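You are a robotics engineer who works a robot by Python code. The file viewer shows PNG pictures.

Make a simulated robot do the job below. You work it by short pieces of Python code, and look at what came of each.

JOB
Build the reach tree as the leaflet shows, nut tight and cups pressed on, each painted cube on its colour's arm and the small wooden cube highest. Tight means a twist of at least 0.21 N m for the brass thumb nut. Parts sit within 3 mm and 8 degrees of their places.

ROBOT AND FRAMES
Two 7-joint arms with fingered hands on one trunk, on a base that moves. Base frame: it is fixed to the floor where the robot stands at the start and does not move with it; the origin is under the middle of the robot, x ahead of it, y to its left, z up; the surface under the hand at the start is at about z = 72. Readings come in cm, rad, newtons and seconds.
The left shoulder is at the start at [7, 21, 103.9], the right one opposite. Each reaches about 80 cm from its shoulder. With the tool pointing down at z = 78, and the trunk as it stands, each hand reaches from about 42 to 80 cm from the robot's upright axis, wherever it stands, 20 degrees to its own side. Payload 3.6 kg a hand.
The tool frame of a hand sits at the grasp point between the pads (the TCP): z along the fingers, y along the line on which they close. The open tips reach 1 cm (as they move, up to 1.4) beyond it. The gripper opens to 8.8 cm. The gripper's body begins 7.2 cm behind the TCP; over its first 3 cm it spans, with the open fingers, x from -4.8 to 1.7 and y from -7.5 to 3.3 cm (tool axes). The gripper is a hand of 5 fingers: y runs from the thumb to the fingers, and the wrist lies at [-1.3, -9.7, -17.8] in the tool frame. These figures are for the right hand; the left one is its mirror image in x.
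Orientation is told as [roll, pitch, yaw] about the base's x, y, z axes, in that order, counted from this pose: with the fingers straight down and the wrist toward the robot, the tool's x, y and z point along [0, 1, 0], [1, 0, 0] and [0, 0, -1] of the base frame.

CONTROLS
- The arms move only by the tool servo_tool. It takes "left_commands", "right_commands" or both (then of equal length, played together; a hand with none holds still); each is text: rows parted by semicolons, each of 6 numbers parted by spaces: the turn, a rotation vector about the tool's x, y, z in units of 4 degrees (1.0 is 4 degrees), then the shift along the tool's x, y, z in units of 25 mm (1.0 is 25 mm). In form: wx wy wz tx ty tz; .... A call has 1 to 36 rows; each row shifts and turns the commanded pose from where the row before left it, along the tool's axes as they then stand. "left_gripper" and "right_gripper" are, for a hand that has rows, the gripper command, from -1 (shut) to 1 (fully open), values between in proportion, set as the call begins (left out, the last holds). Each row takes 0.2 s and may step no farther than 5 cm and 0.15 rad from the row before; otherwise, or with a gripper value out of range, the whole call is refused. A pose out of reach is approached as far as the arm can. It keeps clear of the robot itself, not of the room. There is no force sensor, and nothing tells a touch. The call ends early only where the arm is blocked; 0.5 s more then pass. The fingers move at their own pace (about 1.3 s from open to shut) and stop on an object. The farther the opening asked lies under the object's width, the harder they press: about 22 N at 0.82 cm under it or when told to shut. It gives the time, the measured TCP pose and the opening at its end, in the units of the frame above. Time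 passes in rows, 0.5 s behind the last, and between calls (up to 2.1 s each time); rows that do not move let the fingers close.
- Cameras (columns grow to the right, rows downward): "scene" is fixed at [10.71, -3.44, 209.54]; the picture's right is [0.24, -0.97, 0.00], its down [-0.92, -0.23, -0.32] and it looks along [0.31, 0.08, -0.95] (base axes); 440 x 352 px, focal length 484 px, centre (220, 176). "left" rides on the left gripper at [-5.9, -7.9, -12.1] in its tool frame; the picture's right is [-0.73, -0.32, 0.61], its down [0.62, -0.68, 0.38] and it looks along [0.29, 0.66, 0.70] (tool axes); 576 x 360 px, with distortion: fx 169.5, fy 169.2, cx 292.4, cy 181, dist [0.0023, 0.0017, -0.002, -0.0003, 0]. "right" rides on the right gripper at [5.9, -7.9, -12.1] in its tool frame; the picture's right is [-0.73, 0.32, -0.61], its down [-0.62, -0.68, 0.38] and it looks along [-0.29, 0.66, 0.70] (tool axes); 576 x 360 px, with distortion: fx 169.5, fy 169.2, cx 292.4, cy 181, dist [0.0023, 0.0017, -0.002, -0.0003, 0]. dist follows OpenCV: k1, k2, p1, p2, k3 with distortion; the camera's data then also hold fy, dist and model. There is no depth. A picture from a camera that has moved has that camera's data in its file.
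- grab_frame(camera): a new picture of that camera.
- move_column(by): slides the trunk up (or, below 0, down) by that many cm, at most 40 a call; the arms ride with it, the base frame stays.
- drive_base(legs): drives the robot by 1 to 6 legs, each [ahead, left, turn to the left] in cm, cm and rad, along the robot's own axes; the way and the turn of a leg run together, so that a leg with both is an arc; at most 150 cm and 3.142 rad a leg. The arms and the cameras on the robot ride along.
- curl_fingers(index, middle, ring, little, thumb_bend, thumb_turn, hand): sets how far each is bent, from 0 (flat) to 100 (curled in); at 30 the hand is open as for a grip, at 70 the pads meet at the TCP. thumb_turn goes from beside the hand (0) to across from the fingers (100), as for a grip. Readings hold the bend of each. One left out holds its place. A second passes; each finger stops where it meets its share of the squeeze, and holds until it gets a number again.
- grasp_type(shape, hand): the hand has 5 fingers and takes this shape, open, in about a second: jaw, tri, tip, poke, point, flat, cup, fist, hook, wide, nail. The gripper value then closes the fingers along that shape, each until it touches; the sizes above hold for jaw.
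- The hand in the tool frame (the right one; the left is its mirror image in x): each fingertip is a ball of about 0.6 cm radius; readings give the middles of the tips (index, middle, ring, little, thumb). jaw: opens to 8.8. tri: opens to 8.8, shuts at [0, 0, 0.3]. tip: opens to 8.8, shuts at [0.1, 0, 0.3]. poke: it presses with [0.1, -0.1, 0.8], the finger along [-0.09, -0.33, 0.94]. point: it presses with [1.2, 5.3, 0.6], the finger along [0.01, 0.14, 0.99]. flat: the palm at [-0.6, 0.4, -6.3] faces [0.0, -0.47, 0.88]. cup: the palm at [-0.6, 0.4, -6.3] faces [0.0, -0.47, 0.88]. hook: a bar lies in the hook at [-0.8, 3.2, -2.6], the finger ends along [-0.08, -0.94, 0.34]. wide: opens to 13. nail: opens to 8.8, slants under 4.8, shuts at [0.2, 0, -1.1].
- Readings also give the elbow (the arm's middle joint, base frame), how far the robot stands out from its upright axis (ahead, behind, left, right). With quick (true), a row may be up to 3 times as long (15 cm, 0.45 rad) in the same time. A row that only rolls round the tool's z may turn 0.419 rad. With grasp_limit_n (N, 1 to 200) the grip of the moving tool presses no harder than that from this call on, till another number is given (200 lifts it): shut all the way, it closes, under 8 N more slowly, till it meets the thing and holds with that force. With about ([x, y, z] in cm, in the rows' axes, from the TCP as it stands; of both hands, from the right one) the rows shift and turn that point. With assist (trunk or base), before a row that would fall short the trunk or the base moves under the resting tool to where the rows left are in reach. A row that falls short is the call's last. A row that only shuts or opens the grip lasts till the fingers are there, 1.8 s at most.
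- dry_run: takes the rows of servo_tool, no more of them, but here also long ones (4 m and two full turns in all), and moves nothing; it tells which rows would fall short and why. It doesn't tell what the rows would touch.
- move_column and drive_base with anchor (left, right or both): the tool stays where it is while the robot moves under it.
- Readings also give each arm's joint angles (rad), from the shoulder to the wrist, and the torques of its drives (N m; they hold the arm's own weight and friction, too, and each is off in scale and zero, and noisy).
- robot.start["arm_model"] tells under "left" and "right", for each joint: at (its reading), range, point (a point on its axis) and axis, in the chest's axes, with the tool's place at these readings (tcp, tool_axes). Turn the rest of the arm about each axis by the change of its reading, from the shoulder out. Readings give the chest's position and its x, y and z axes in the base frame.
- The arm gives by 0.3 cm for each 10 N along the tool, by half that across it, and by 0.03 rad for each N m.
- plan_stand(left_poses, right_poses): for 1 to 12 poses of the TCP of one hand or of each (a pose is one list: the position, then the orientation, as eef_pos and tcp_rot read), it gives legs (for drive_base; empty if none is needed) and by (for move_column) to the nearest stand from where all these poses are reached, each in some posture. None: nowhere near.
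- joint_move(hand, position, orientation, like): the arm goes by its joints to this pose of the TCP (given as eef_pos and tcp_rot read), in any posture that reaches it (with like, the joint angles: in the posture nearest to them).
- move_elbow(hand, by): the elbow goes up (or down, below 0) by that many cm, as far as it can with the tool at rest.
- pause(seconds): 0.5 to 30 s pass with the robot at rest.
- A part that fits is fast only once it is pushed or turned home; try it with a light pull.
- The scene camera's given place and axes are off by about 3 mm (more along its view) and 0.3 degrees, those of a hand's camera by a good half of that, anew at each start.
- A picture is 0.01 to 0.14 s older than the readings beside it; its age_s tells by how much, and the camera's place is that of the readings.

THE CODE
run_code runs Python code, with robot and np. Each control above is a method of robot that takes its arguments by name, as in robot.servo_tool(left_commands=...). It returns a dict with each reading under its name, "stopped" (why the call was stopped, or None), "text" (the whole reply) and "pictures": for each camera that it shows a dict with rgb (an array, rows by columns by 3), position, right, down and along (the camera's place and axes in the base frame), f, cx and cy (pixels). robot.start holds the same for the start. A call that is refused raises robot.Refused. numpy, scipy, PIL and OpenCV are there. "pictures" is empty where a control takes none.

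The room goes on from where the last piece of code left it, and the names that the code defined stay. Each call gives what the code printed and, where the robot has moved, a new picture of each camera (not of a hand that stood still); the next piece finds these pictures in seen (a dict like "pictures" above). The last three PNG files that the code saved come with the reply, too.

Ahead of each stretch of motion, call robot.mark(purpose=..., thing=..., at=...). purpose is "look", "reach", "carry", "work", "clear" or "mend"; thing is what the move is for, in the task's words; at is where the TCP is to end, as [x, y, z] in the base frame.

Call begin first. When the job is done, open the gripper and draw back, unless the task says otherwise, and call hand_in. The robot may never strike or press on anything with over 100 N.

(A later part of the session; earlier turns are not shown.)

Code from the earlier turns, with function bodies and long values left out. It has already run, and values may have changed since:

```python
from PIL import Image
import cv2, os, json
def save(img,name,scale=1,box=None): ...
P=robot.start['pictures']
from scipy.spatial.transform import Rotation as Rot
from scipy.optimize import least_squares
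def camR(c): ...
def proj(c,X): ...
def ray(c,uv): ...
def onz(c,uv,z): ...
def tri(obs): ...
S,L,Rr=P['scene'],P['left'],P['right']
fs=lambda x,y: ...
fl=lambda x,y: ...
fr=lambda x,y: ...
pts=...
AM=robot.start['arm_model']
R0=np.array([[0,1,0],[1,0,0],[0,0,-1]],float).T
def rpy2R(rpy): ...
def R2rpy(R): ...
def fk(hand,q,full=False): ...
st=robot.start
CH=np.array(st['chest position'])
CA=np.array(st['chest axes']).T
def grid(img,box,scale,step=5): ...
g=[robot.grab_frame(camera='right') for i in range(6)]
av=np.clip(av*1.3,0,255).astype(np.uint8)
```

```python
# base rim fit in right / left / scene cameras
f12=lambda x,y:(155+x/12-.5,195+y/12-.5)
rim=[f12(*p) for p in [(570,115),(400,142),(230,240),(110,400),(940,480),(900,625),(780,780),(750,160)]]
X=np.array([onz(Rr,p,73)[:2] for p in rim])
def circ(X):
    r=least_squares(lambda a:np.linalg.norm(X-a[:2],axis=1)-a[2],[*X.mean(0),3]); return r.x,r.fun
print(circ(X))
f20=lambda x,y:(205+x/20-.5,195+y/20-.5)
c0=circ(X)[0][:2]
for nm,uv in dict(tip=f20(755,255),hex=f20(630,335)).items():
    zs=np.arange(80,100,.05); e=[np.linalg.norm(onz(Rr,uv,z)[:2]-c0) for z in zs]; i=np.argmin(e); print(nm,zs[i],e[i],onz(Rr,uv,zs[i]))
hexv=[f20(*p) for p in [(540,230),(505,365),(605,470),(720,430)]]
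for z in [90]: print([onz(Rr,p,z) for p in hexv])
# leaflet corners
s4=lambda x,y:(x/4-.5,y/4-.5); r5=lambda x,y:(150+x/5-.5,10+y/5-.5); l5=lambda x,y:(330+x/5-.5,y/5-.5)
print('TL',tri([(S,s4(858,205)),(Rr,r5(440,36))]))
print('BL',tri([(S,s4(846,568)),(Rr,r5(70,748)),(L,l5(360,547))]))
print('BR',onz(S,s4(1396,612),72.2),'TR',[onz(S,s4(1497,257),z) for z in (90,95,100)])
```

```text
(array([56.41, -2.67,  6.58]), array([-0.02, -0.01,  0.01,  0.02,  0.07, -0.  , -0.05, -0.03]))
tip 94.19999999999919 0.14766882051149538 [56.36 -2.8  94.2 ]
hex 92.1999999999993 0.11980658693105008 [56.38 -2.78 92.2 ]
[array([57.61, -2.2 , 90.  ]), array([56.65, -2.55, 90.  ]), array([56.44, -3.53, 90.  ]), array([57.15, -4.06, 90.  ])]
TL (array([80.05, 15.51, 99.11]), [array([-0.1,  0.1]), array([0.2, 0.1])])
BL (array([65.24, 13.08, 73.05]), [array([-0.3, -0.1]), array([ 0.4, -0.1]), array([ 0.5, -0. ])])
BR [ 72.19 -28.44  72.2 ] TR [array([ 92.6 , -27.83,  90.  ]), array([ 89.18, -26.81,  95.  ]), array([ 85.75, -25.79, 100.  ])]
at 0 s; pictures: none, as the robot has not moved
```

```python
def ik(hand,p,R,q0,dz=0,margin=0.03,w=0.02):
    m=AM[hand]; rg=np.array(m['range'])
    pc=CA.T@(np.array(p)-CH-[0,0,dz]); Rc=CA.T@R
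    q0=np.clip(q0,rg[:,0]+margin+1e-4,rg[:,1]-margin-1e-4)
    def f(q):
        pp,RR=fk(hand,q)
        return np.r_[pp-pc,20*Rot.from_matrix(RR@Rc.T).as_rotvec(),w*(q-q0)]
    r=least_squares(f,q0,bounds=(rg[:,0]+margin,rg[:,1]-margin),max_nfev=40)
    return r.x,np.linalg.norm(r.fun[:6])
def Rt(yaw,roll=0,pitch=0): return rpy2R(np.radians([roll,pitch,yaw]))
import time
t=time.time()
qL=np.array(st['left_joint angles'])
for dz in (0,12):
  for nm,p in dict(posttop=(56.4,-2.7,96),postbot=(56.4,-2.7,74),near=(44,26,73.5),mid=(66,32,73.5),far=(78,36,73.5)).items():
    for roll in (0,-35):
        q1,e=ik('left',p,Rt(-20,roll),qL,dz)
        out=[]
        for sg in (-1,1):
            q=q1.copy(); last=None
            for y in range(-20,-20+sg*200,sg*10):
                q,e=ik('left',p,Rt(y,roll),q,dz)
                if e>0.1: break
                last=y
            out.append(last)
        print(dz,nm,roll,out)
print(time.time()-t)
```

```text
0 posttop 0 [None, None]
0 posttop -35 [None, None]
0 postbot 0 [-120, 60]
0 postbot -35 [-70, 50]
0 near 0 [-170, 90]
0 near -35 [-90, 90]
0 mid 0 [-60, 90]
0 mid -35 [None, None]
0 far 0 [None, None]
0 far -35 [None, None]
12 posttop 0 [-120, 60]
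12 posttop -35 [-70, 50]
12 postbot 0 [-100, 30]
12 postbot -35 [-50, 70]
12 near 0 [-210, 60]
12 near -35 [-80, 110]
12 mid 0 [-30, 70]
12 mid -35 [None, None]
12 far 0 [None, None]
12 far -35 [None, None]
27.727233409881592
at 0 s; pictures: none, as the robot has not moved
```

```python
def gam(img,g=0.6): return (255*(img/255.)**g).astype(np.uint8)
def avg(cam,n=4):
    g=[robot.grab_frame(camera=cam)['pictures'][cam] for i in range(n)]
    c=dict(g[-1]); c['rgb']=np.round(np.mean([x['rgb'] for x in g],0)).astype(np.uint8); return c
S0=avg('scene',6); L0=avg('left',6); Rr0=avg('right',6)
save(gam(S0['rgb']),'s1.png',6,(70,215,310,352))
save(gam(L0['rgb']),'l0.png',3)
for n,uv in dict(footL=(637/4,1045/4),footR=(1145/4,1082/4)).items(): print(n,onz(S,uv,2))
for z in (20,30,40): print('basefront',onz(S,(720/4,1190/4),z),onz(S,(920/4,1232/4),z),onz(S,(1050/4,1300/4),z))
print('knob',tri([(S,s4(710,160)),(Rr,r5(193,129)),(L,l5(42,211))]))
print('knob tip',tri([(S,s4(708,178)),(Rr,r5(135,178)),(L,l5(20,305))]))
```

```text
footL [34.67 29.29  2.  ]
footR [ 43.97 -24.15   2.  ]
basefront [21.29 14.91 20.  ] [22.14 -4.49 20.  ] [ 19.1  -17.76  20.  ]
basefront [20.73 13.95 30.  ] [21.54 -4.44 30.  ] [ 18.66 -17.    30.  ]
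basefront [20.17 12.98 40.  ] [20.93 -4.38 40.  ] [ 18.22 -16.25  40.  ]
knob (array([78.55, 21.16, 93.13]), [array([15.9, 23.8]), array([  3.8, -11.2]), array([-29.6,   7.7])])
knob tip (array([79.37, 22.66, 89.77]), [array([12.7, 22.2]), array([ 7.7, -9.8]), array([-23.6,   6.8])])
at 0 s; pictures: s1.png, l0.png
```

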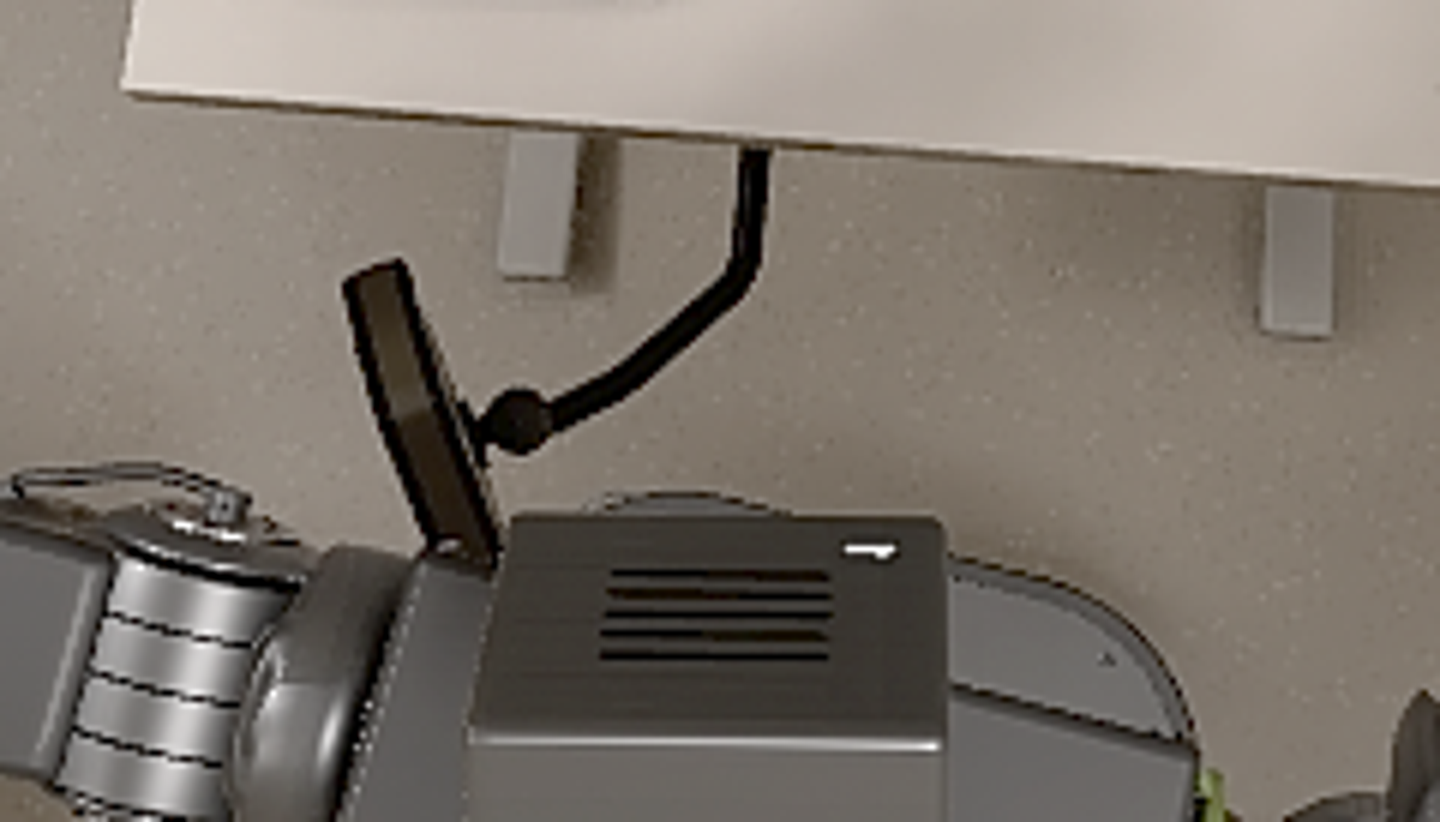

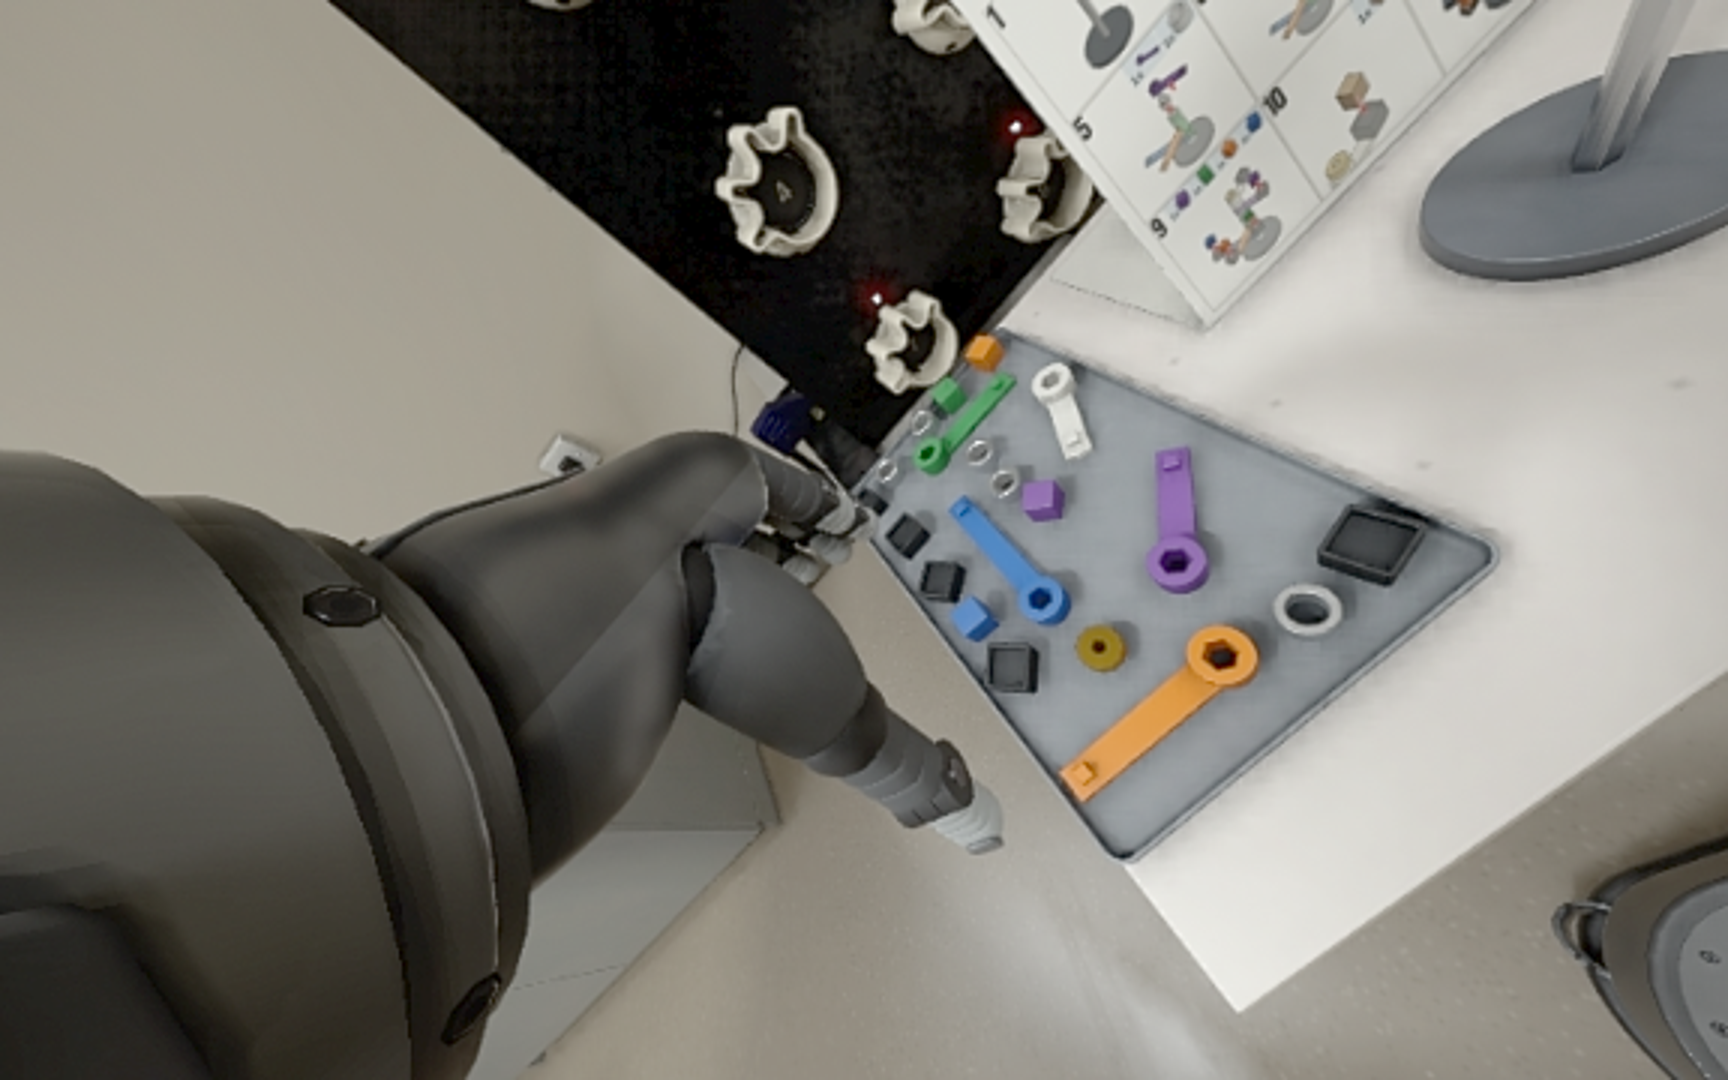

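```python
f6=lambda x,y:(70+x/6-.5,215+y/6-.5)
for nm,uv in dict(edge=f6(755,150),bend=f6(745,270),ball=f6(520,420),slab=f6(372,270),slab2=f6(460,550)).items():
    print(nm)
    for z in (0,15,30,50,70,90,110,130):
        X=onz(S,uv,z); q=(X-L['position'])@camR(L).T; q2=(X-Rr['position'])@camR(Rr).T
        print('  ',X,proj(L,X)[0].round() if q[2]>0 else None,proj(Rr,X)[0].round() if q2[2]>0 else None)
save(gam(L0['rgb']),'l0.png',8,(460,220,576,360))
save(gam(Rr0['rgb']),'r0.png',3)
```

```text
edge
   [47.83 16.94  0.  ] [446. 234.] [109. 255.]
   [45.18 15.48 15.  ] [457. 232.] [100. 261.]
   [42.52 14.02 30.  ] [472. 228.] [ 87. 269.]
   [38.98 12.08 50.  ] [509. 221.] [ 54. 289.]
   [35.43 10.13 70.  ] [607. 202.] [-34. 344.]
   [31.89  8.19 90.  ] [3762. -264.] [-4325.  2915.]
   [ 28.35   6.24 110.  ] None None
   [ 24.8   4.3 130. ] None None
bend
   [39.23 15.39  0.  ] [468. 249.] [ 91. 277.]
   [37.18 14.04 15.  ] [482. 249.] [ 79. 286.]
   [35.14 12.7  30.  ] [503. 248.] [ 61. 299.]
   [32.42 10.9  50.  ] [555. 245.] [ 15. 333.]
   [29.7  9.1 70. ] [721. 240.] [-141.  442.]
   [26.98  7.3  90.  ] [1405512.  -40327.] [-2405517.  1748099.]
   [ 24.26   5.51 110.  ] None None
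   [ 21.53   3.71 130.  ] None None
ball
   [25.14 28.12  0.  ] [470. 298.] [ -1. 306.]
   [24.1  25.86 15.  ] [486. 303.] [-32. 322.]
   [23.07 23.6  30.  ] [510. 311.] [-84. 349.]
   [21.69 20.59 50.  ] [574. 333.] [-267.  444.]
   [20.32 17.57 70.  ] [837. 425.] [-4518.  2639.]
   [18.94 14.56 90.  ] None None
   [ 17.56  11.55 110.  ] None None
   [ 16.19   8.54 130.  ] None None
slab
   [32.73 41.45  0.  ] [423. 291.] [-18. 263.]
   [31.15 38.24 15.  ] [432. 295.] [-50. 273.]
   [29.58 35.02 30.  ] [444. 301.] [-104.  289.]
   [27.47 30.74 50.  ] [475. 314.] [-291.  343.]
   [25.37 26.45 70.  ] [560. 351.] [-3638.  1324.]
   [23.27 22.17 90.  ] [7366. 3577.] None
   [ 21.17  17.88 110.  ] None None
   [ 19.07  13.6  130.  ] None None
slab2
   [15.57 29.67  0.  ] [493. 329.] [-64. 346.]
   [15.22 27.3  15.  ] [513. 340.] [-115.  374.]
   [14.87 24.93 30.  ] [547. 356.] [-215.  428.]
   [14.41 21.77 50.  ] [645. 405.] [-785.  733.]
   [13.95 18.61 70.  ] [1473.  839.] [-375496.  210289.]
   [13.48 15.45 90.  ] None None
   [ 13.02  12.29 110.  ] None None
   [ 12.55   9.13 130.  ] None None
at 0 s; pictures: l0.png, r0.png
```

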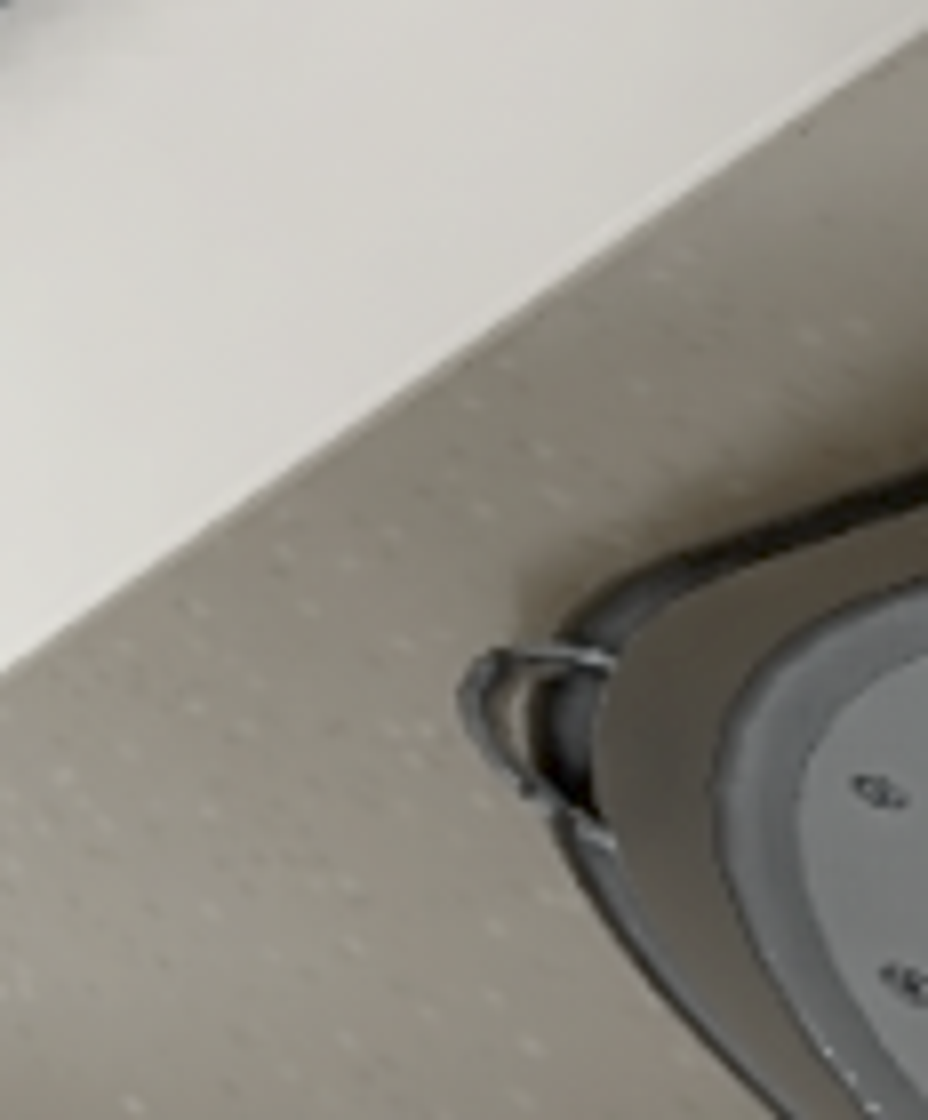

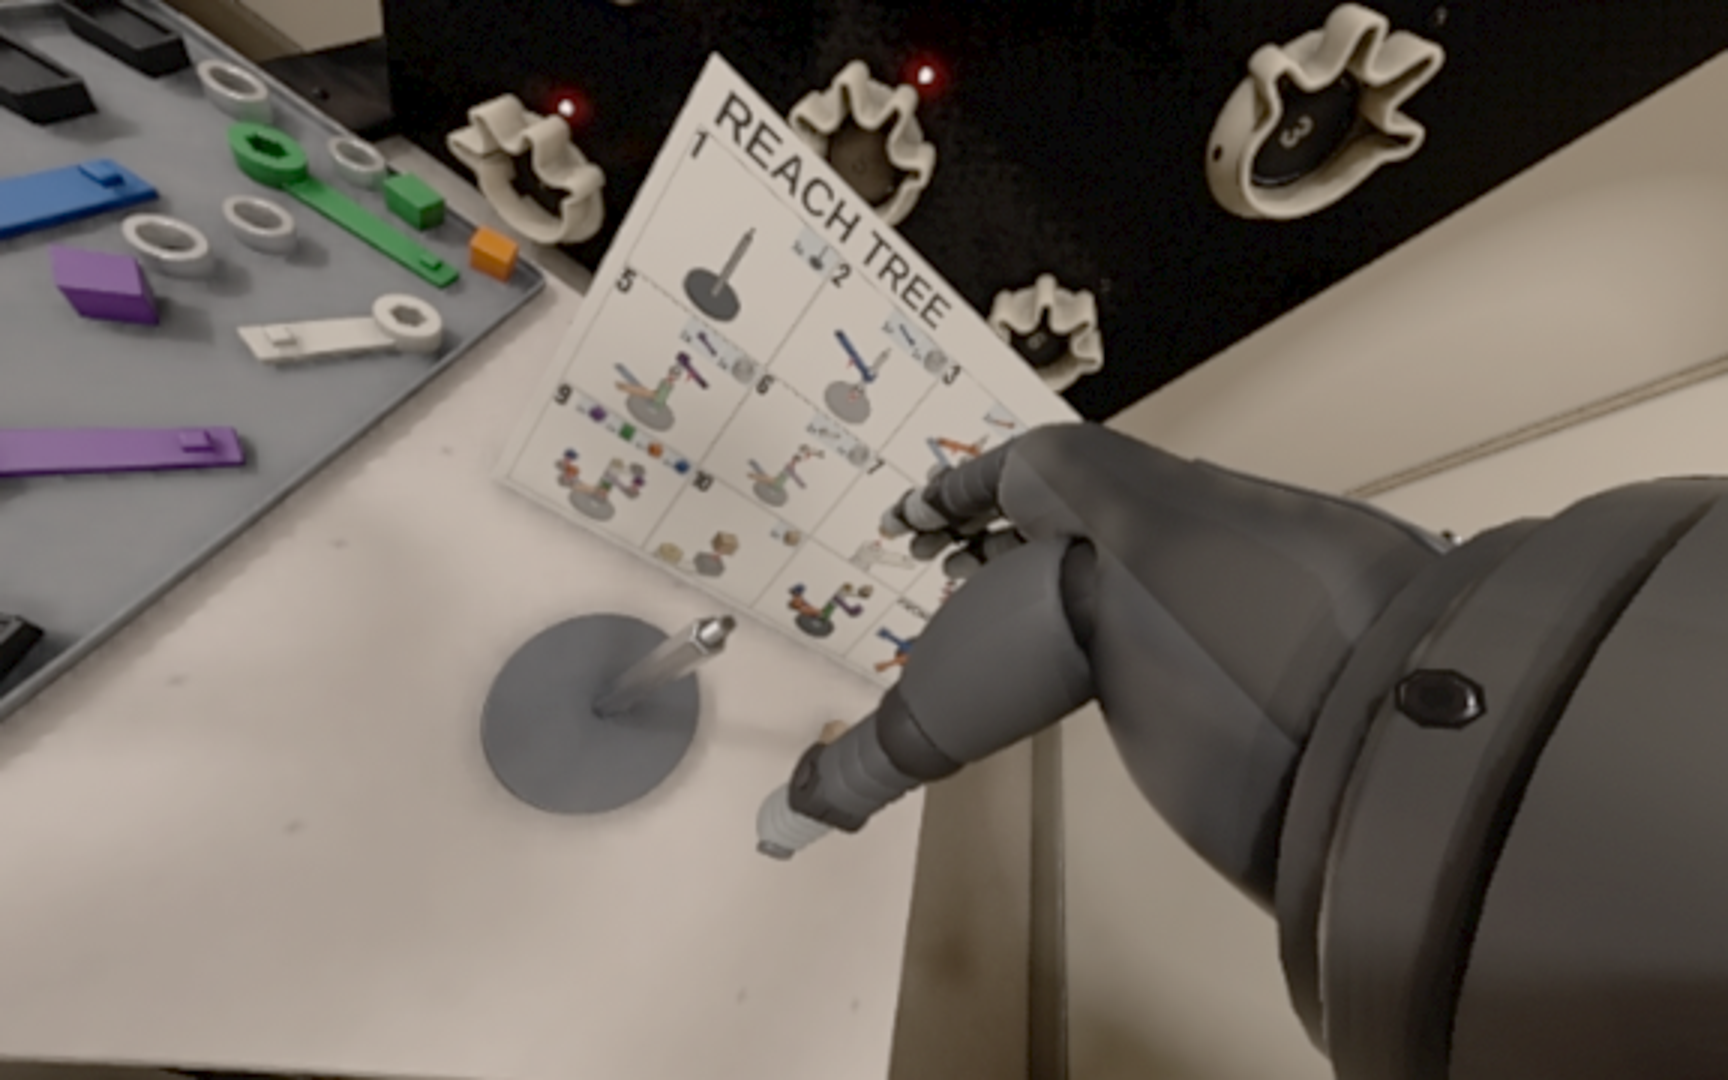

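```python
from scipy.spatial.transform import Slerp
def rod(a,t):
    K=np.array([[0,-a[2],a[1]],[a[2],0,-a[0]],[-a[1],a[0],0]]); return np.eye(3)+np.sin(t)*K+(1-np.cos(t))*K@K
AX={h:np.array(AM[h]['axis'])/np.linalg.norm(AM[h]['axis'],axis=1)[:,None] for h in AM}
PT={h:np.array(AM[h]['point']) for h in AM}
TA={h:Rot.from_matrix(np.array(AM[h]['tool_axes']).T).as_matrix() for h in AM}
def fkj(h,q):
    R=np.eye(3);t=np.zeros(3);ax=[];pt=[]
    for i in range(7):
        ax.append(R@AX[h][i]);pt.append(R@PT[h][i]+t)
        Ri=rod(AX[h][i],q[i]-AM[h]['at'][i]); t=t+R@(PT[h][i]-Ri@PT[h][i]);R=R@Ri
    p=R@np.array(AM[h]['tcp'])+t; ax=np.array(ax);pt=np.array(pt)
    return p,R@TA[h],np.vstack([np.cross(ax,p-pt).T,20*ax.T]),pt
def logR(R): return cv2.Rodrigues(R)[0].ravel()
def ikf(h,p,R,q0,base=(0,0,0,0),margin=0.04,it=40):
    bx,by,hd,dz=base; Rb=rod([0,0,1],hd)
    pc=Rb.T@(np.array(p)-[bx,by,0])-[0.5,0.25,103.8+dz]; Rc=Rb.T@R
    rg=np.array(AM[h]['range']);lo=rg[:,0]+margin;hi=rg[:,1]-margin; lo[3]=max(lo[3],0.3)
    q=np.clip(q0,lo,hi)
    for k in range(it):
        pp,RR,J,pt=fkj(h,q); e=np.r_[pc-pp,20*logR(Rc@RR.T)]
        if np.linalg.norm(e)<0.02: break
        free=np.ones(7,bool)
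        for _ in range(3):
            Jf=J*free; dq=Jf.T@np.linalg.solve(Jf@Jf.T+1.0*np.eye(6),e)
            bad=((q<=lo+1e-6)&(dq<0))|((q>=hi-1e-6)&(dq>0))
            if not (bad&free).any(): break
            free&=~bad
        s=min(1,0.4/max(abs(dq).max(),1e-9)); q=np.clip(q+s*dq,lo,hi)
    return q,np.linalg.norm(e)
last=dict(robot.start)
def pose(h,r=None):
    r=r or last; return np.array(r[h+'_eef_pos'],float),rpy2R(r[h+'_tcp_rot'])
CMD={h:pose(h) for h in ('left','right')}
def spline(start,wps,v=4.0,w=0.13,n=None,ease=True):
    """poses along start->wps, corners rounded; v cm/row, w rad/row"""
    ps=[start[0]]+[np.array(p,float) for p,R in wps]; Rs=[start[1]]+[R for p,R in wps]
    d=[max(np.linalg.norm(ps[i+1]-ps[i])/v,np.linalg.norm(logR(Rs[i].T@Rs[i+1]))/w,1e-3) for i in range(len(wps))]
    T=np.r_[0,np.cumsum(d)]; sl=Slerp(T,Rot.from_matrix(np.array(Rs)))
    if n is None: n=max(1,int(np.ceil(T[-1]+(1.0 if ease and T[-1]>2 else 0))))
    wt=np.ones(n)
    if ease and n>=4: wt[0]=.55;wt[-1]=.45
    ts=np.clip(np.cumsum(wt)/wt.sum()*T[-1],0,T[-1]); ps=np.array(ps)
    return [(np.array([np.interp(t,T,ps[:,k]) for k in range(3)]),sl(t).as_matrix()) for t in ts]
def rows_of(start,poses):
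    p,R=start; out=[]
    for p2,R2 in poses:
        out.append(np.r_[logR(R.T@R2)/np.radians(4),R.T@(p2-p)/2.5]); p,R=p2,R2
    return out
def txt(rows): return '; '.join(' '.join('%.5f'%x for x in r) for r in rows)
def dry(h,wps,**k):
    r=robot.dry_run(**{h+'_commands':txt(rows_of(CMD[h],spline(CMD[h],wps,**k)))}); print(r['text']); return r
def show(r,hs):
    for h in hs:
        p,R=pose(h,r); print(h,'pos',p,'rpy',np.degrees(R2rpy(R)).round(1),'err',(p-CMD[h][0]).round(2),np.degrees(logR(R@CMD[h][1].T)).round(1),'open',r[h+'_opening'],'q',np.array(r[h+'_joint angles']))
    print('t',r['clock'],'stopped',r['stopped'],'chest',r['chest position'])
def play(paths,grip={},**kw):
    global last
    n=max(len(v) for v in paths.values()); args=dict(kw)
    for h,ps in paths.items():
        ps=list(ps)+[ps[-1]]*(n-len(ps)); args[h+'_commands']=txt(rows_of(CMD[h],ps))
        if h in grip: args[h+'_gripper']=float(grip[h])
    r=robot.servo_tool(**args); last=r
    for h,ps in paths.items(): CMD[h]=ps[-1]
    show(r,paths.keys())
    if r['stopped']: print(r['text'])
    return r
def go(h,wps,g=None,v=4.0,w=0.13,n=None,hold=0,**kw):
    ps=spline(CMD[h],wps,v,w,n); ps+= [ps[-1]]*hold
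    return play({h:ps},{} if g is None else {h:g},**kw)
for yaw in (70,90,110):
    r=dry('right',[((58,-16,101),Rt(yaw/2)),((60,-22,94),Rt(yaw))])
print(r.keys())
```

```text
every row is in reach
right fingertips at the last pose, as now bent (base frame): [[61.1, -17.4, 93.9], [62.4, -17.8, 93.8], [63.8, -18.3, 94.1], [64.9, -18.9, 95.7], [58.2, -26.9, 94.0]]
every row is in reach
right fingertips at the last pose, as now bent (base frame): [[59.4, -17.3, 93.8], [60.8, -17.2, 93.7], [62.2, -17.2, 94.0], [63.5, -17.4, 95.6], [59.9, -27.2, 93.9]]
right hand would fall short: row 14, 15, 16 (row 14: joint 5, 6 at its end (1 is at the shoulder); short by 0.6 cm and 0.052 rad; no clear posture reaches the last pose from here; it does with the base 10.0 cm ahead and 0.0 to the left; it does with the tool turned by [0.087, -0.244, 0.0] rad about the base axes; with assist the robot looks for a place from which the rows are in reach)
right fingertips at the last pose, as now bent (base frame): [[57.7, -17.7, 93.9], [59.0, -17.2, 93.8], [60.3, -16.7, 94.1], [61.6, -16.4, 95.7], [61.6, -26.9, 94.0]]
dict_keys(['stopped', 'text', 'right hand would fall short', 'right fingertips at the last pose, as now bent (base frame)', 'pictures'])
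at 0 s; pictures: scene
```

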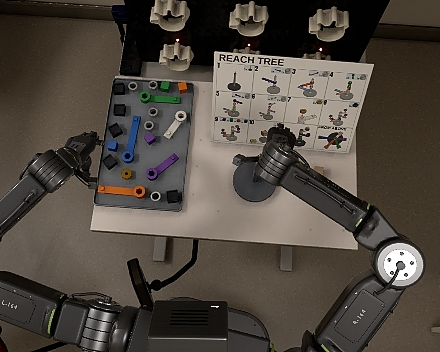

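```python
MNT={}
for h in ('left','right'):
    p,R=pose(h,robot.start); c=P[h]
    MNT[h]=(R.T@(c['position']-p), camR(c)@R)
    print(h,MNT[h])
def cam_at(h,p,R):
    t,A=MNT[h]; c={k:P[h][k] for k in ('f','fy','cx','cy','dist')}; M=A@R.T
    c.update(position=np.array(p)+R@t,right=M[0],down=M[1],along=M[2]); return c
for p,R in [((60,-22,94),Rt(90)),((60,-21,93),Rt(80)),((60,-21,93),Rt(80,15)),((60,-21,93),Rt(70,20))]:
    c=cam_at('right',p,R); print(c['position'])
    print(proj(c,[(56.4,-2.7,94),(56.4,-2.7,73),(21,17,75),(19,14.5,90),(72,-22,77),(64.5,-20.7,73)]).round())
```

```text
left (array([ -5.78,  -7.98, -12.1 ]), array([[-0.73, -0.32,  0.61],
       [ 0.62, -0.68,  0.38],
       [ 0.29,  0.66,  0.7 ]]))
right (array([  5.85,  -7.96, -12.05]), array([[-0.73,  0.32, -0.61],
       [-0.62, -0.68,  0.38],
       [-0.29,  0.66,  0.7 ]]))
[ 54.15 -29.96 106.05]
[[312. 102.]
 [253. 163.]
 [181.  18.]
 [172. -85.]
 [281. 274.]
 [242. 249.]]
[ 52.86 -27.83 105.05]
[[ 298.   85.]
 [ 240.  157.]
 [ 123.  -13.]
 [  70. -179.]
 [ 286.  268.]
 [ 243.  249.]]
[ 56.13 -28.4  106.15]
[[291.  94.]
 [257. 174.]
 [152.  61.]
 [111. -30.]
 [314. 277.]
 [269. 261.]]
[ 55.99 -28.01 106.32]
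[[268.  92.]
 [249. 177.]
 [116.  80.]
 [ 46. -13.]
 [325. 267.]
 [278. 261.]]
at 0 s; pictures: none, as the robot has not moved
```

```python
VIEWS=[('scene0',S0,None),('left0',L0,pose('left',robot.start)),('right0',Rr0,pose('right',robot.start))]
wps=[((57.5,-15,100.5),Rt(35,10)),((60,-22,94),Rt(72,20))]
r=dry('right',wps)
if 'every row' in r['text']:
    robot.mark(purpose='clear',thing='post of the stand',at=[60,-22,94])
    r=go('right',wps)
    print(r['text'])
```

```text
right hand would fall short: row 11, 12 (row 11: joint 6 at its end (1 is at the shoulder); short by 0.4 cm and 0.035 rad; the last pose is in reach with the trunk moved by 10.0 cm; with assist the robot looks for a place from which the rows are in reach)
right fingertips at the last pose, as now bent (base frame): [[60.9, -17.4, 94.0], [62.1, -17.7, 93.5], [63.5, -18.1, 93.3], [65.1, -18.8, 94.3], [58.3, -26.9, 93.9]]
at 0 s; pictures: scene
```

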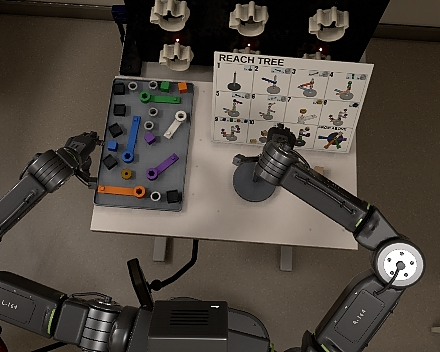

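```python
def yawrange(h,p,roll,base,seed):
    ok=[]
    best=None
    for y0 in (0,40,-40,70):
        q,e=ikf(h,p,Rt(y0,roll),seed,base,it=80)
        if e<0.1: best=(y0,q);break
    if best is None: return None
    out=[]
    for sg in (-1,1):
        q=best[1].copy(); lst=best[0]
        for y in range(best[0]+sg*10,best[0]+sg*220,sg*10):
            q,e=ikf(h,p,Rt(y,roll),q,base,it=25)
            if e>0.1: break
            lst=y
        out.append(lst)
    return tuple(out)
seedL=np.array([1.0,0.9,-0.5,1.4,1.4,-1.0,0.8])
places=dict(top=((56.4,-2.7,96),-33),bot=((56.4,-2.7,74),-33),top0=((56.4,-2.7,96),0),near=((44,26,74),-33),blue=((54,35.6,74),-33),mid=((69.8,32.5,74),-33),green=((74.2,36.5,74),-33),far=((78.7,35.2,74),-33),white0=((70.4,24,74),0),cube0=((80,26,74),0),cup0=((75,45,74),0))
t=time.time()
print(list(places))
for base in [(0,0,0,10),(6,0,0,10),(10,0,0,10),(10,0,0,16),(14,0,0,12),(6,0,-.25,10),(10,0,-.2,12)]:
    print(base,[yawrange('left',p,r,base,qL) for p,r in places.values()])
print(time.time()-t)
print(robot.plan_stand(left_poses=[[78.7,35.2,74,-0.57,0,0.5],[80,26,74,0,0,0],[56.4,-2.7,96,-0.57,0,0],[44,26,74,-.57,0,0],[75,45,74,0,0,0.2]])['text'])
```

```text
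['top', 'bot', 'top0', 'near', 'blue', 'mid', 'green', 'far', 'white0', 'cube0', 'cup0']
(0, 0, 0, 10) [None, None, None, (-90, 100), (-30, 130), None, None, None, None, None, None]
(6, 0, 0, 10) [None, None, None, (-130, 100), (-50, 120), None, None, None, None, None, None]
(10, 0, 0, 10) [None, None, None, (-180, 110), (-70, 120), (-20, 140), None, None, None, None, None]
(10, 0, 0, 16) [None, None, None, (-200, 110), (-60, 130), (-10, 130), (20, 110), None, None, None, None]
(14, 0, 0, 12) [None, None, None, (-200, 110), (-80, 120), (-30, 130), (-10, 130), None, None, None, (-30, 90)]
(6, 0, -0.25, 10) [(-70, 20), None, (-110, -20), (-180, 100), (-60, 130), (-20, 140), (0, 130), (20, 110), (-90, 100), None, (-10, 70)]
(10, 0, -0.2, 12) [(-70, 10), None, (-100, -30), (-190, 110), (-70, 130), (-30, 150), (0, 130), (10, 120), (-100, 110), None, (-20, 90)]
11.772300958633423
legs: [[15.0, 0.0, 0.0]]
by: 0.0
at 0 s; pictures: scene
```

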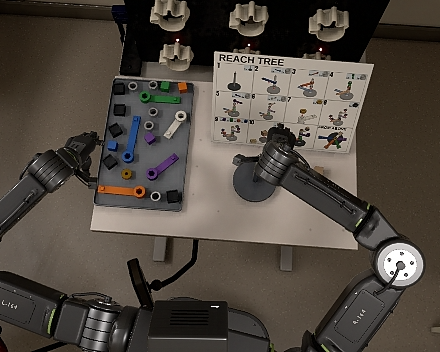

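```python
seeds=[qL,np.array([2.03,.49,1.67,1.72,1.38,-1.3,1.0]),np.array([1.5,.6,1.0,1.3,1.4,-1.0,0.5]),np.array([1.0,1.2,0.5,1.4,1.4,-1.0,0.6]),np.array([1.9,.3,1.5,1.0,1.4,-1.2,1.2]),np.array([1.9,.3,-1.5,1.0,1.4,-1.2,1.2]),np.array([1.5,.6,-1.0,1.3,1.4,-1.0,0.5])]
def ikm(h,p,R,base,q0=None):
    best=(None,1e9)
    for s in ([q0] if q0 is not None else [])+seeds:
        q,e=ikf(h,p,R,s,base,it=50)
        if e<best[1]: best=(q,e)
        if e<0.1: break
    return best
def yawrange(h,p,roll,base):
    best=None
    for y0 in (0,40,-40):
        q,e=ikm(h,p,Rt(y0,roll),base)
        if e<0.1: best=(y0,q);break
    if best is None: return None
    out=[]
    for sg in (-1,1):
        q=best[1].copy(); lst=best[0]
        for y in range(best[0]+sg*10,best[0]+sg*220,sg*10):
            q,e=ikf(h,p,Rt(y,roll),q,base,it=40)
            if e>0.1: break
            lst=y
        out.append(lst)
    return tuple(out)
print(ikm('left',(56.4,-2.7,96),Rt(0,-33),(0,0,0,12)), ik('left',(56.4,-2.7,96),Rt(0,-33),qL,12))
t=time.time()
print(list(places))
for base in [(0,0,0,10),(10,0,0,10),(14,0,0,12),(6,0,-.25,10),(10,0,-.2,12),(12,-4,-.2,12)]:
    print(base,[yawrange('left',p,r,base) for p,r in places.values()])
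print(time.time()-t)
```

```text
(array([ 0.77,  0.25, -0.7 ,  1.79,  0.56, -1.35,  1.08]), np.float64(0.001421903725011878)) (array([ 1.04,  0.47, -1.08,  1.78,  0.73, -1.14,  1.36]), np.float64(0.002032805333594159))
['top', 'bot', 'top0', 'near', 'blue', 'mid', 'green', 'far', 'white0', 'cube0', 'cup0']
(0, 0, 0, 10) [(-70, 50), (-50, 70), (-120, 60), (-90, 100), (-30, 130), (20, 100), None, None, (-20, 10), None, None]
(10, 0, 0, 10) [(-100, 30), (-100, 60), (-150, 70), (-180, 110), (-70, 120), (-20, 140), (0, 120), (20, 100), (-90, 0), (-20, 20), (-10, 40)]
(14, 0, 0, 12) [(-110, 20), (-110, 70), (-160, 80), (-200, 110), (-80, 120), (-30, 130), (-10, 130), (10, 120), (-110, 70), (-50, 20), (-30, 90)]
(6, 0, -0.25, 10) [(-70, 20), (-100, 70), (-150, 70), (-180, 100), (-60, 130), (-20, 140), (0, 130), (20, 110), (-80, 40), (-30, 20), (-10, 70)]
(10, 0, -0.2, 12) [(-70, 10), (-110, 70), (-170, 80), (-190, 110), (-70, 130), (-30, 150), (0, 130), (10, 120), (-100, 110), (-40, 30), (-20, 90)]
(12, -4, -0.2, 12) [(-80, 0), (-120, 70), (-180, 90), (-190, 110), (-60, 140), (-20, 160), (0, 140), (10, 120), (-110, 120), (-50, 30), (-20, 90)]
9.65127182006836
at 0 s; pictures: none, as the robot has not moved
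```

```python
robot.mark(purpose='reach',thing='stand for the reach tree',at=[55,-5.1,101.4])
r=robot.move_column(by=12,anchor='both'); last=r
print(r['text'])
CMD={h:pose(h) for h in ('left','right')}
wps=[((57.5,-15,100.5),Rt(35,10)),((60,-22,94),Rt(72,20))]
r=dry('right',wps)
if 'every row' in r['text']:
    robot.mark(purpose='clear',thing='post of the stand',at=[60,-22,94])
    r=go('right',wps)
    print(r['text'])
```

```text
clock: 2.3
left_eef_pos: [43.66, 36.51, 97.96]
left_tcp_rot: [-0.002, 0.002, -0.001]
left_opening: 8.79
left_shape: jaw
left_bend: [30.0, 30.0, 30.0, 30.0, 30.0, 97.0]
left_fingertips: [[-0.47, 4.93, 0.19], [0.92, 5.06, 0.26], [2.32, 4.98, -0.05], [3.58, 4.82, -1.6], [-0.01, -5.01, 0.07]]
left_joint angles: [-0.082, 1.239, 0.279, 2.236, 1.075, -1.368, 0.552]
left_joint torques: [5.58, 10.33, 6.08, 0.86, -0.24, 0.43, 0.03]
left_elbow: [8.92, 50.39, 106.39]
right_eef_pos: [54.81, -5.22, 101.24]
right_tcp_rot: [-0.001, 0.001, 0.0]
right_opening: 8.76
right_shape: jaw
right_bend: [30.0, 30.0, 30.0, 30.0, 30.0, 97.0]
right_fingertips: [[0.43, 4.92, 0.21], [-0.91, 4.95, 0.29], [-2.32, 4.99, 0.1], [-3.54, 4.78, -1.58], [-0.01, -4.99, 0.15]]
right_joint angles: [1.855, 0.508, -1.805, 1.841, 1.138, -1.279, 1.435]
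right_joint torques: [12.66, 0.42, 7.02, -1.36, -0.55, 0.09, 0.01]
right_elbow: [34.48, -33.34, 123.02]
trunk travel left (down, up): [-69.5, 24.5]
robot x, y, heading: [-0.29, 0.27, -0.001]
stands out: [61.4, 26.7, 57.9, 39.8]
chest position: [0.19, 0.12, 115.74]
chest axes: [[1.0, 0.0, -0.0024], [0.0, 1.0, -0.001], [0.0024, 0.001, 1.0]]
every row is in reach
right fingertips at the last pose, as now bent (base frame): [[61.1, -17.3, 94.2], [62.3, -17.6, 93.6], [63.7, -18.0, 93.4], [65.3, -18.7, 94.5], [58.5, -26.8, 94.1]]
right pos [ 60.   -21.98  94.1 ] rpy [19.9  0.1 71.9] err [0.   0.02 0.1 ] [-0.1 -0.  -0.1] open 8.76 q [ 1.63  0.52 -2.06  0.69  2.71 -1.39 -1.19]
t 6.4 stopped None chest [0.34, 0.02, 116.08]
clock: 6.4
left_eef_pos: [43.66, 36.46, 98.0]
left_tcp_rot: [-0.002, 0.002, -0.001]
left_opening: 8.79
left_shape: jaw
left_bend: [30.0, 30.0, 30.0, 30.0, 30.0, 97.0]
left_fingertips: [[-0.47, 4.93, 0.19], [0.92, 5.06, 0.26], [2.32, 4.98, -0.05], [3.58, 4.82, -1.6], [-0.01, -5.01, 0.07]]
left_joint angles: [-0.091, 1.23, 0.278, 2.236, 1.065, -1.363, 0.548]
left_joint torques: [5.64, 9.87, 5.96, 1.04, -0.2, 0.48, 0.01]
left_elbow: [8.77, 50.26, 106.4]
right_eef_pos: [60.0, -21.98, 94.1]
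right_tcp_rot: [0.348, 0.001, 1.255]
right_opening: 8.76
right_shape: jaw
right_bend: [30.0, 30.0, 30.0, 30.0, 30.0, 97.0]
right_fingertips: [[0.43, 4.92, 0.21], [-0.91, 4.95, 0.29], [-2.32, 4.99, 0.1], [-3.54, 4.78, -1.58], [-0.01, -4.99, 0.15]]
right_joint angles: [1.634, 0.517, -2.063, 0.688, 2.705, -1.389, -1.192]
right_joint torques: [15.68, 0.84, 4.9, -1.94, 0.44, -0.08, -0.01]
right_elbow: [34.96, -34.01, 116.52]
right joints allow a turn about the tool's z of: [2.443, 0.0]
trunk travel left (down, up): [-69.5, 24.5]
robot x, y, heading: [-0.29, 0.27, -0.001]
stands out: [68.1, 26.7, 57.8, 41.3]
chest position: [0.34, 0.02, 116.08]
chest axes: [[1.0, 0.0, -0.0027], [0.0, 1.0, -0.0006], [0.0027, 0.0006, 1.0]]
at 6 s; pictures: scene, right
```

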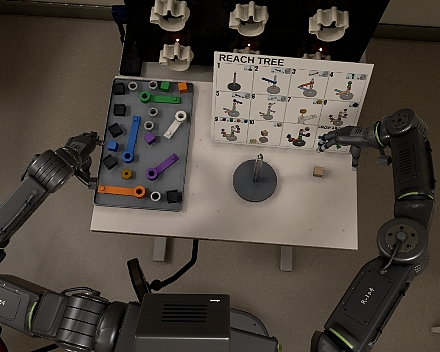

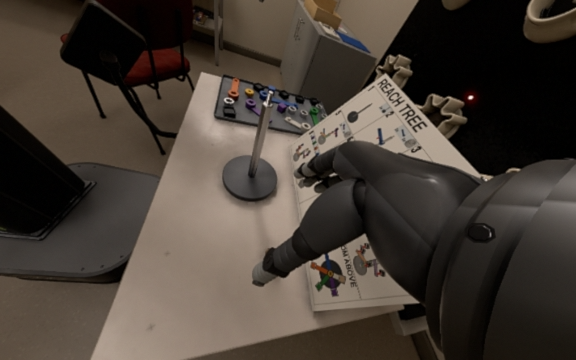

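```python
S1=avg('scene',6); R1=avg('right',6); VIEWS+=[('scene1',S1,None),('right1',R1,pose('right'))]
save(gam(R1['rgb']),'r0.png',6,(0,0,220,200))
save(gam(S1['rgb']),'s1.png',8,(110,225,240,335))
TL=np.array([80.05,15.51,99.11]);BL=np.array([65.24,13.08,73.05]);BR=onz(S,s4(1396,612),73.05)
ex=(BR-BL);ey=BL-TL
def rect(c,W=1500,H=1080):
    u,v=np.meshgrid(np.linspace(0,1,W),np.linspace(0,1,H)); X=TL+u.reshape(-1,1)*ex+v.reshape(-1,1)*ey
    m=proj(c,X).astype(np.float32).reshape(H,W,2); return cv2.remap(c['rgb'],m[...,0],m[...,1],cv2.INTER_CUBIC)
a=rect(S1);b=rect(R1);a[560:,1110:]=b[560:,1110:]
save(gam(a,.8),'leaf.png')
print(BR,np.linalg.norm(ex),np.linalg.norm(ey))
```

```text
[ 71.81 -28.29  73.05] 41.88489202366131 30.072655353327217
at 6 s; pictures: r0.png, s1.png, leaf.png
```

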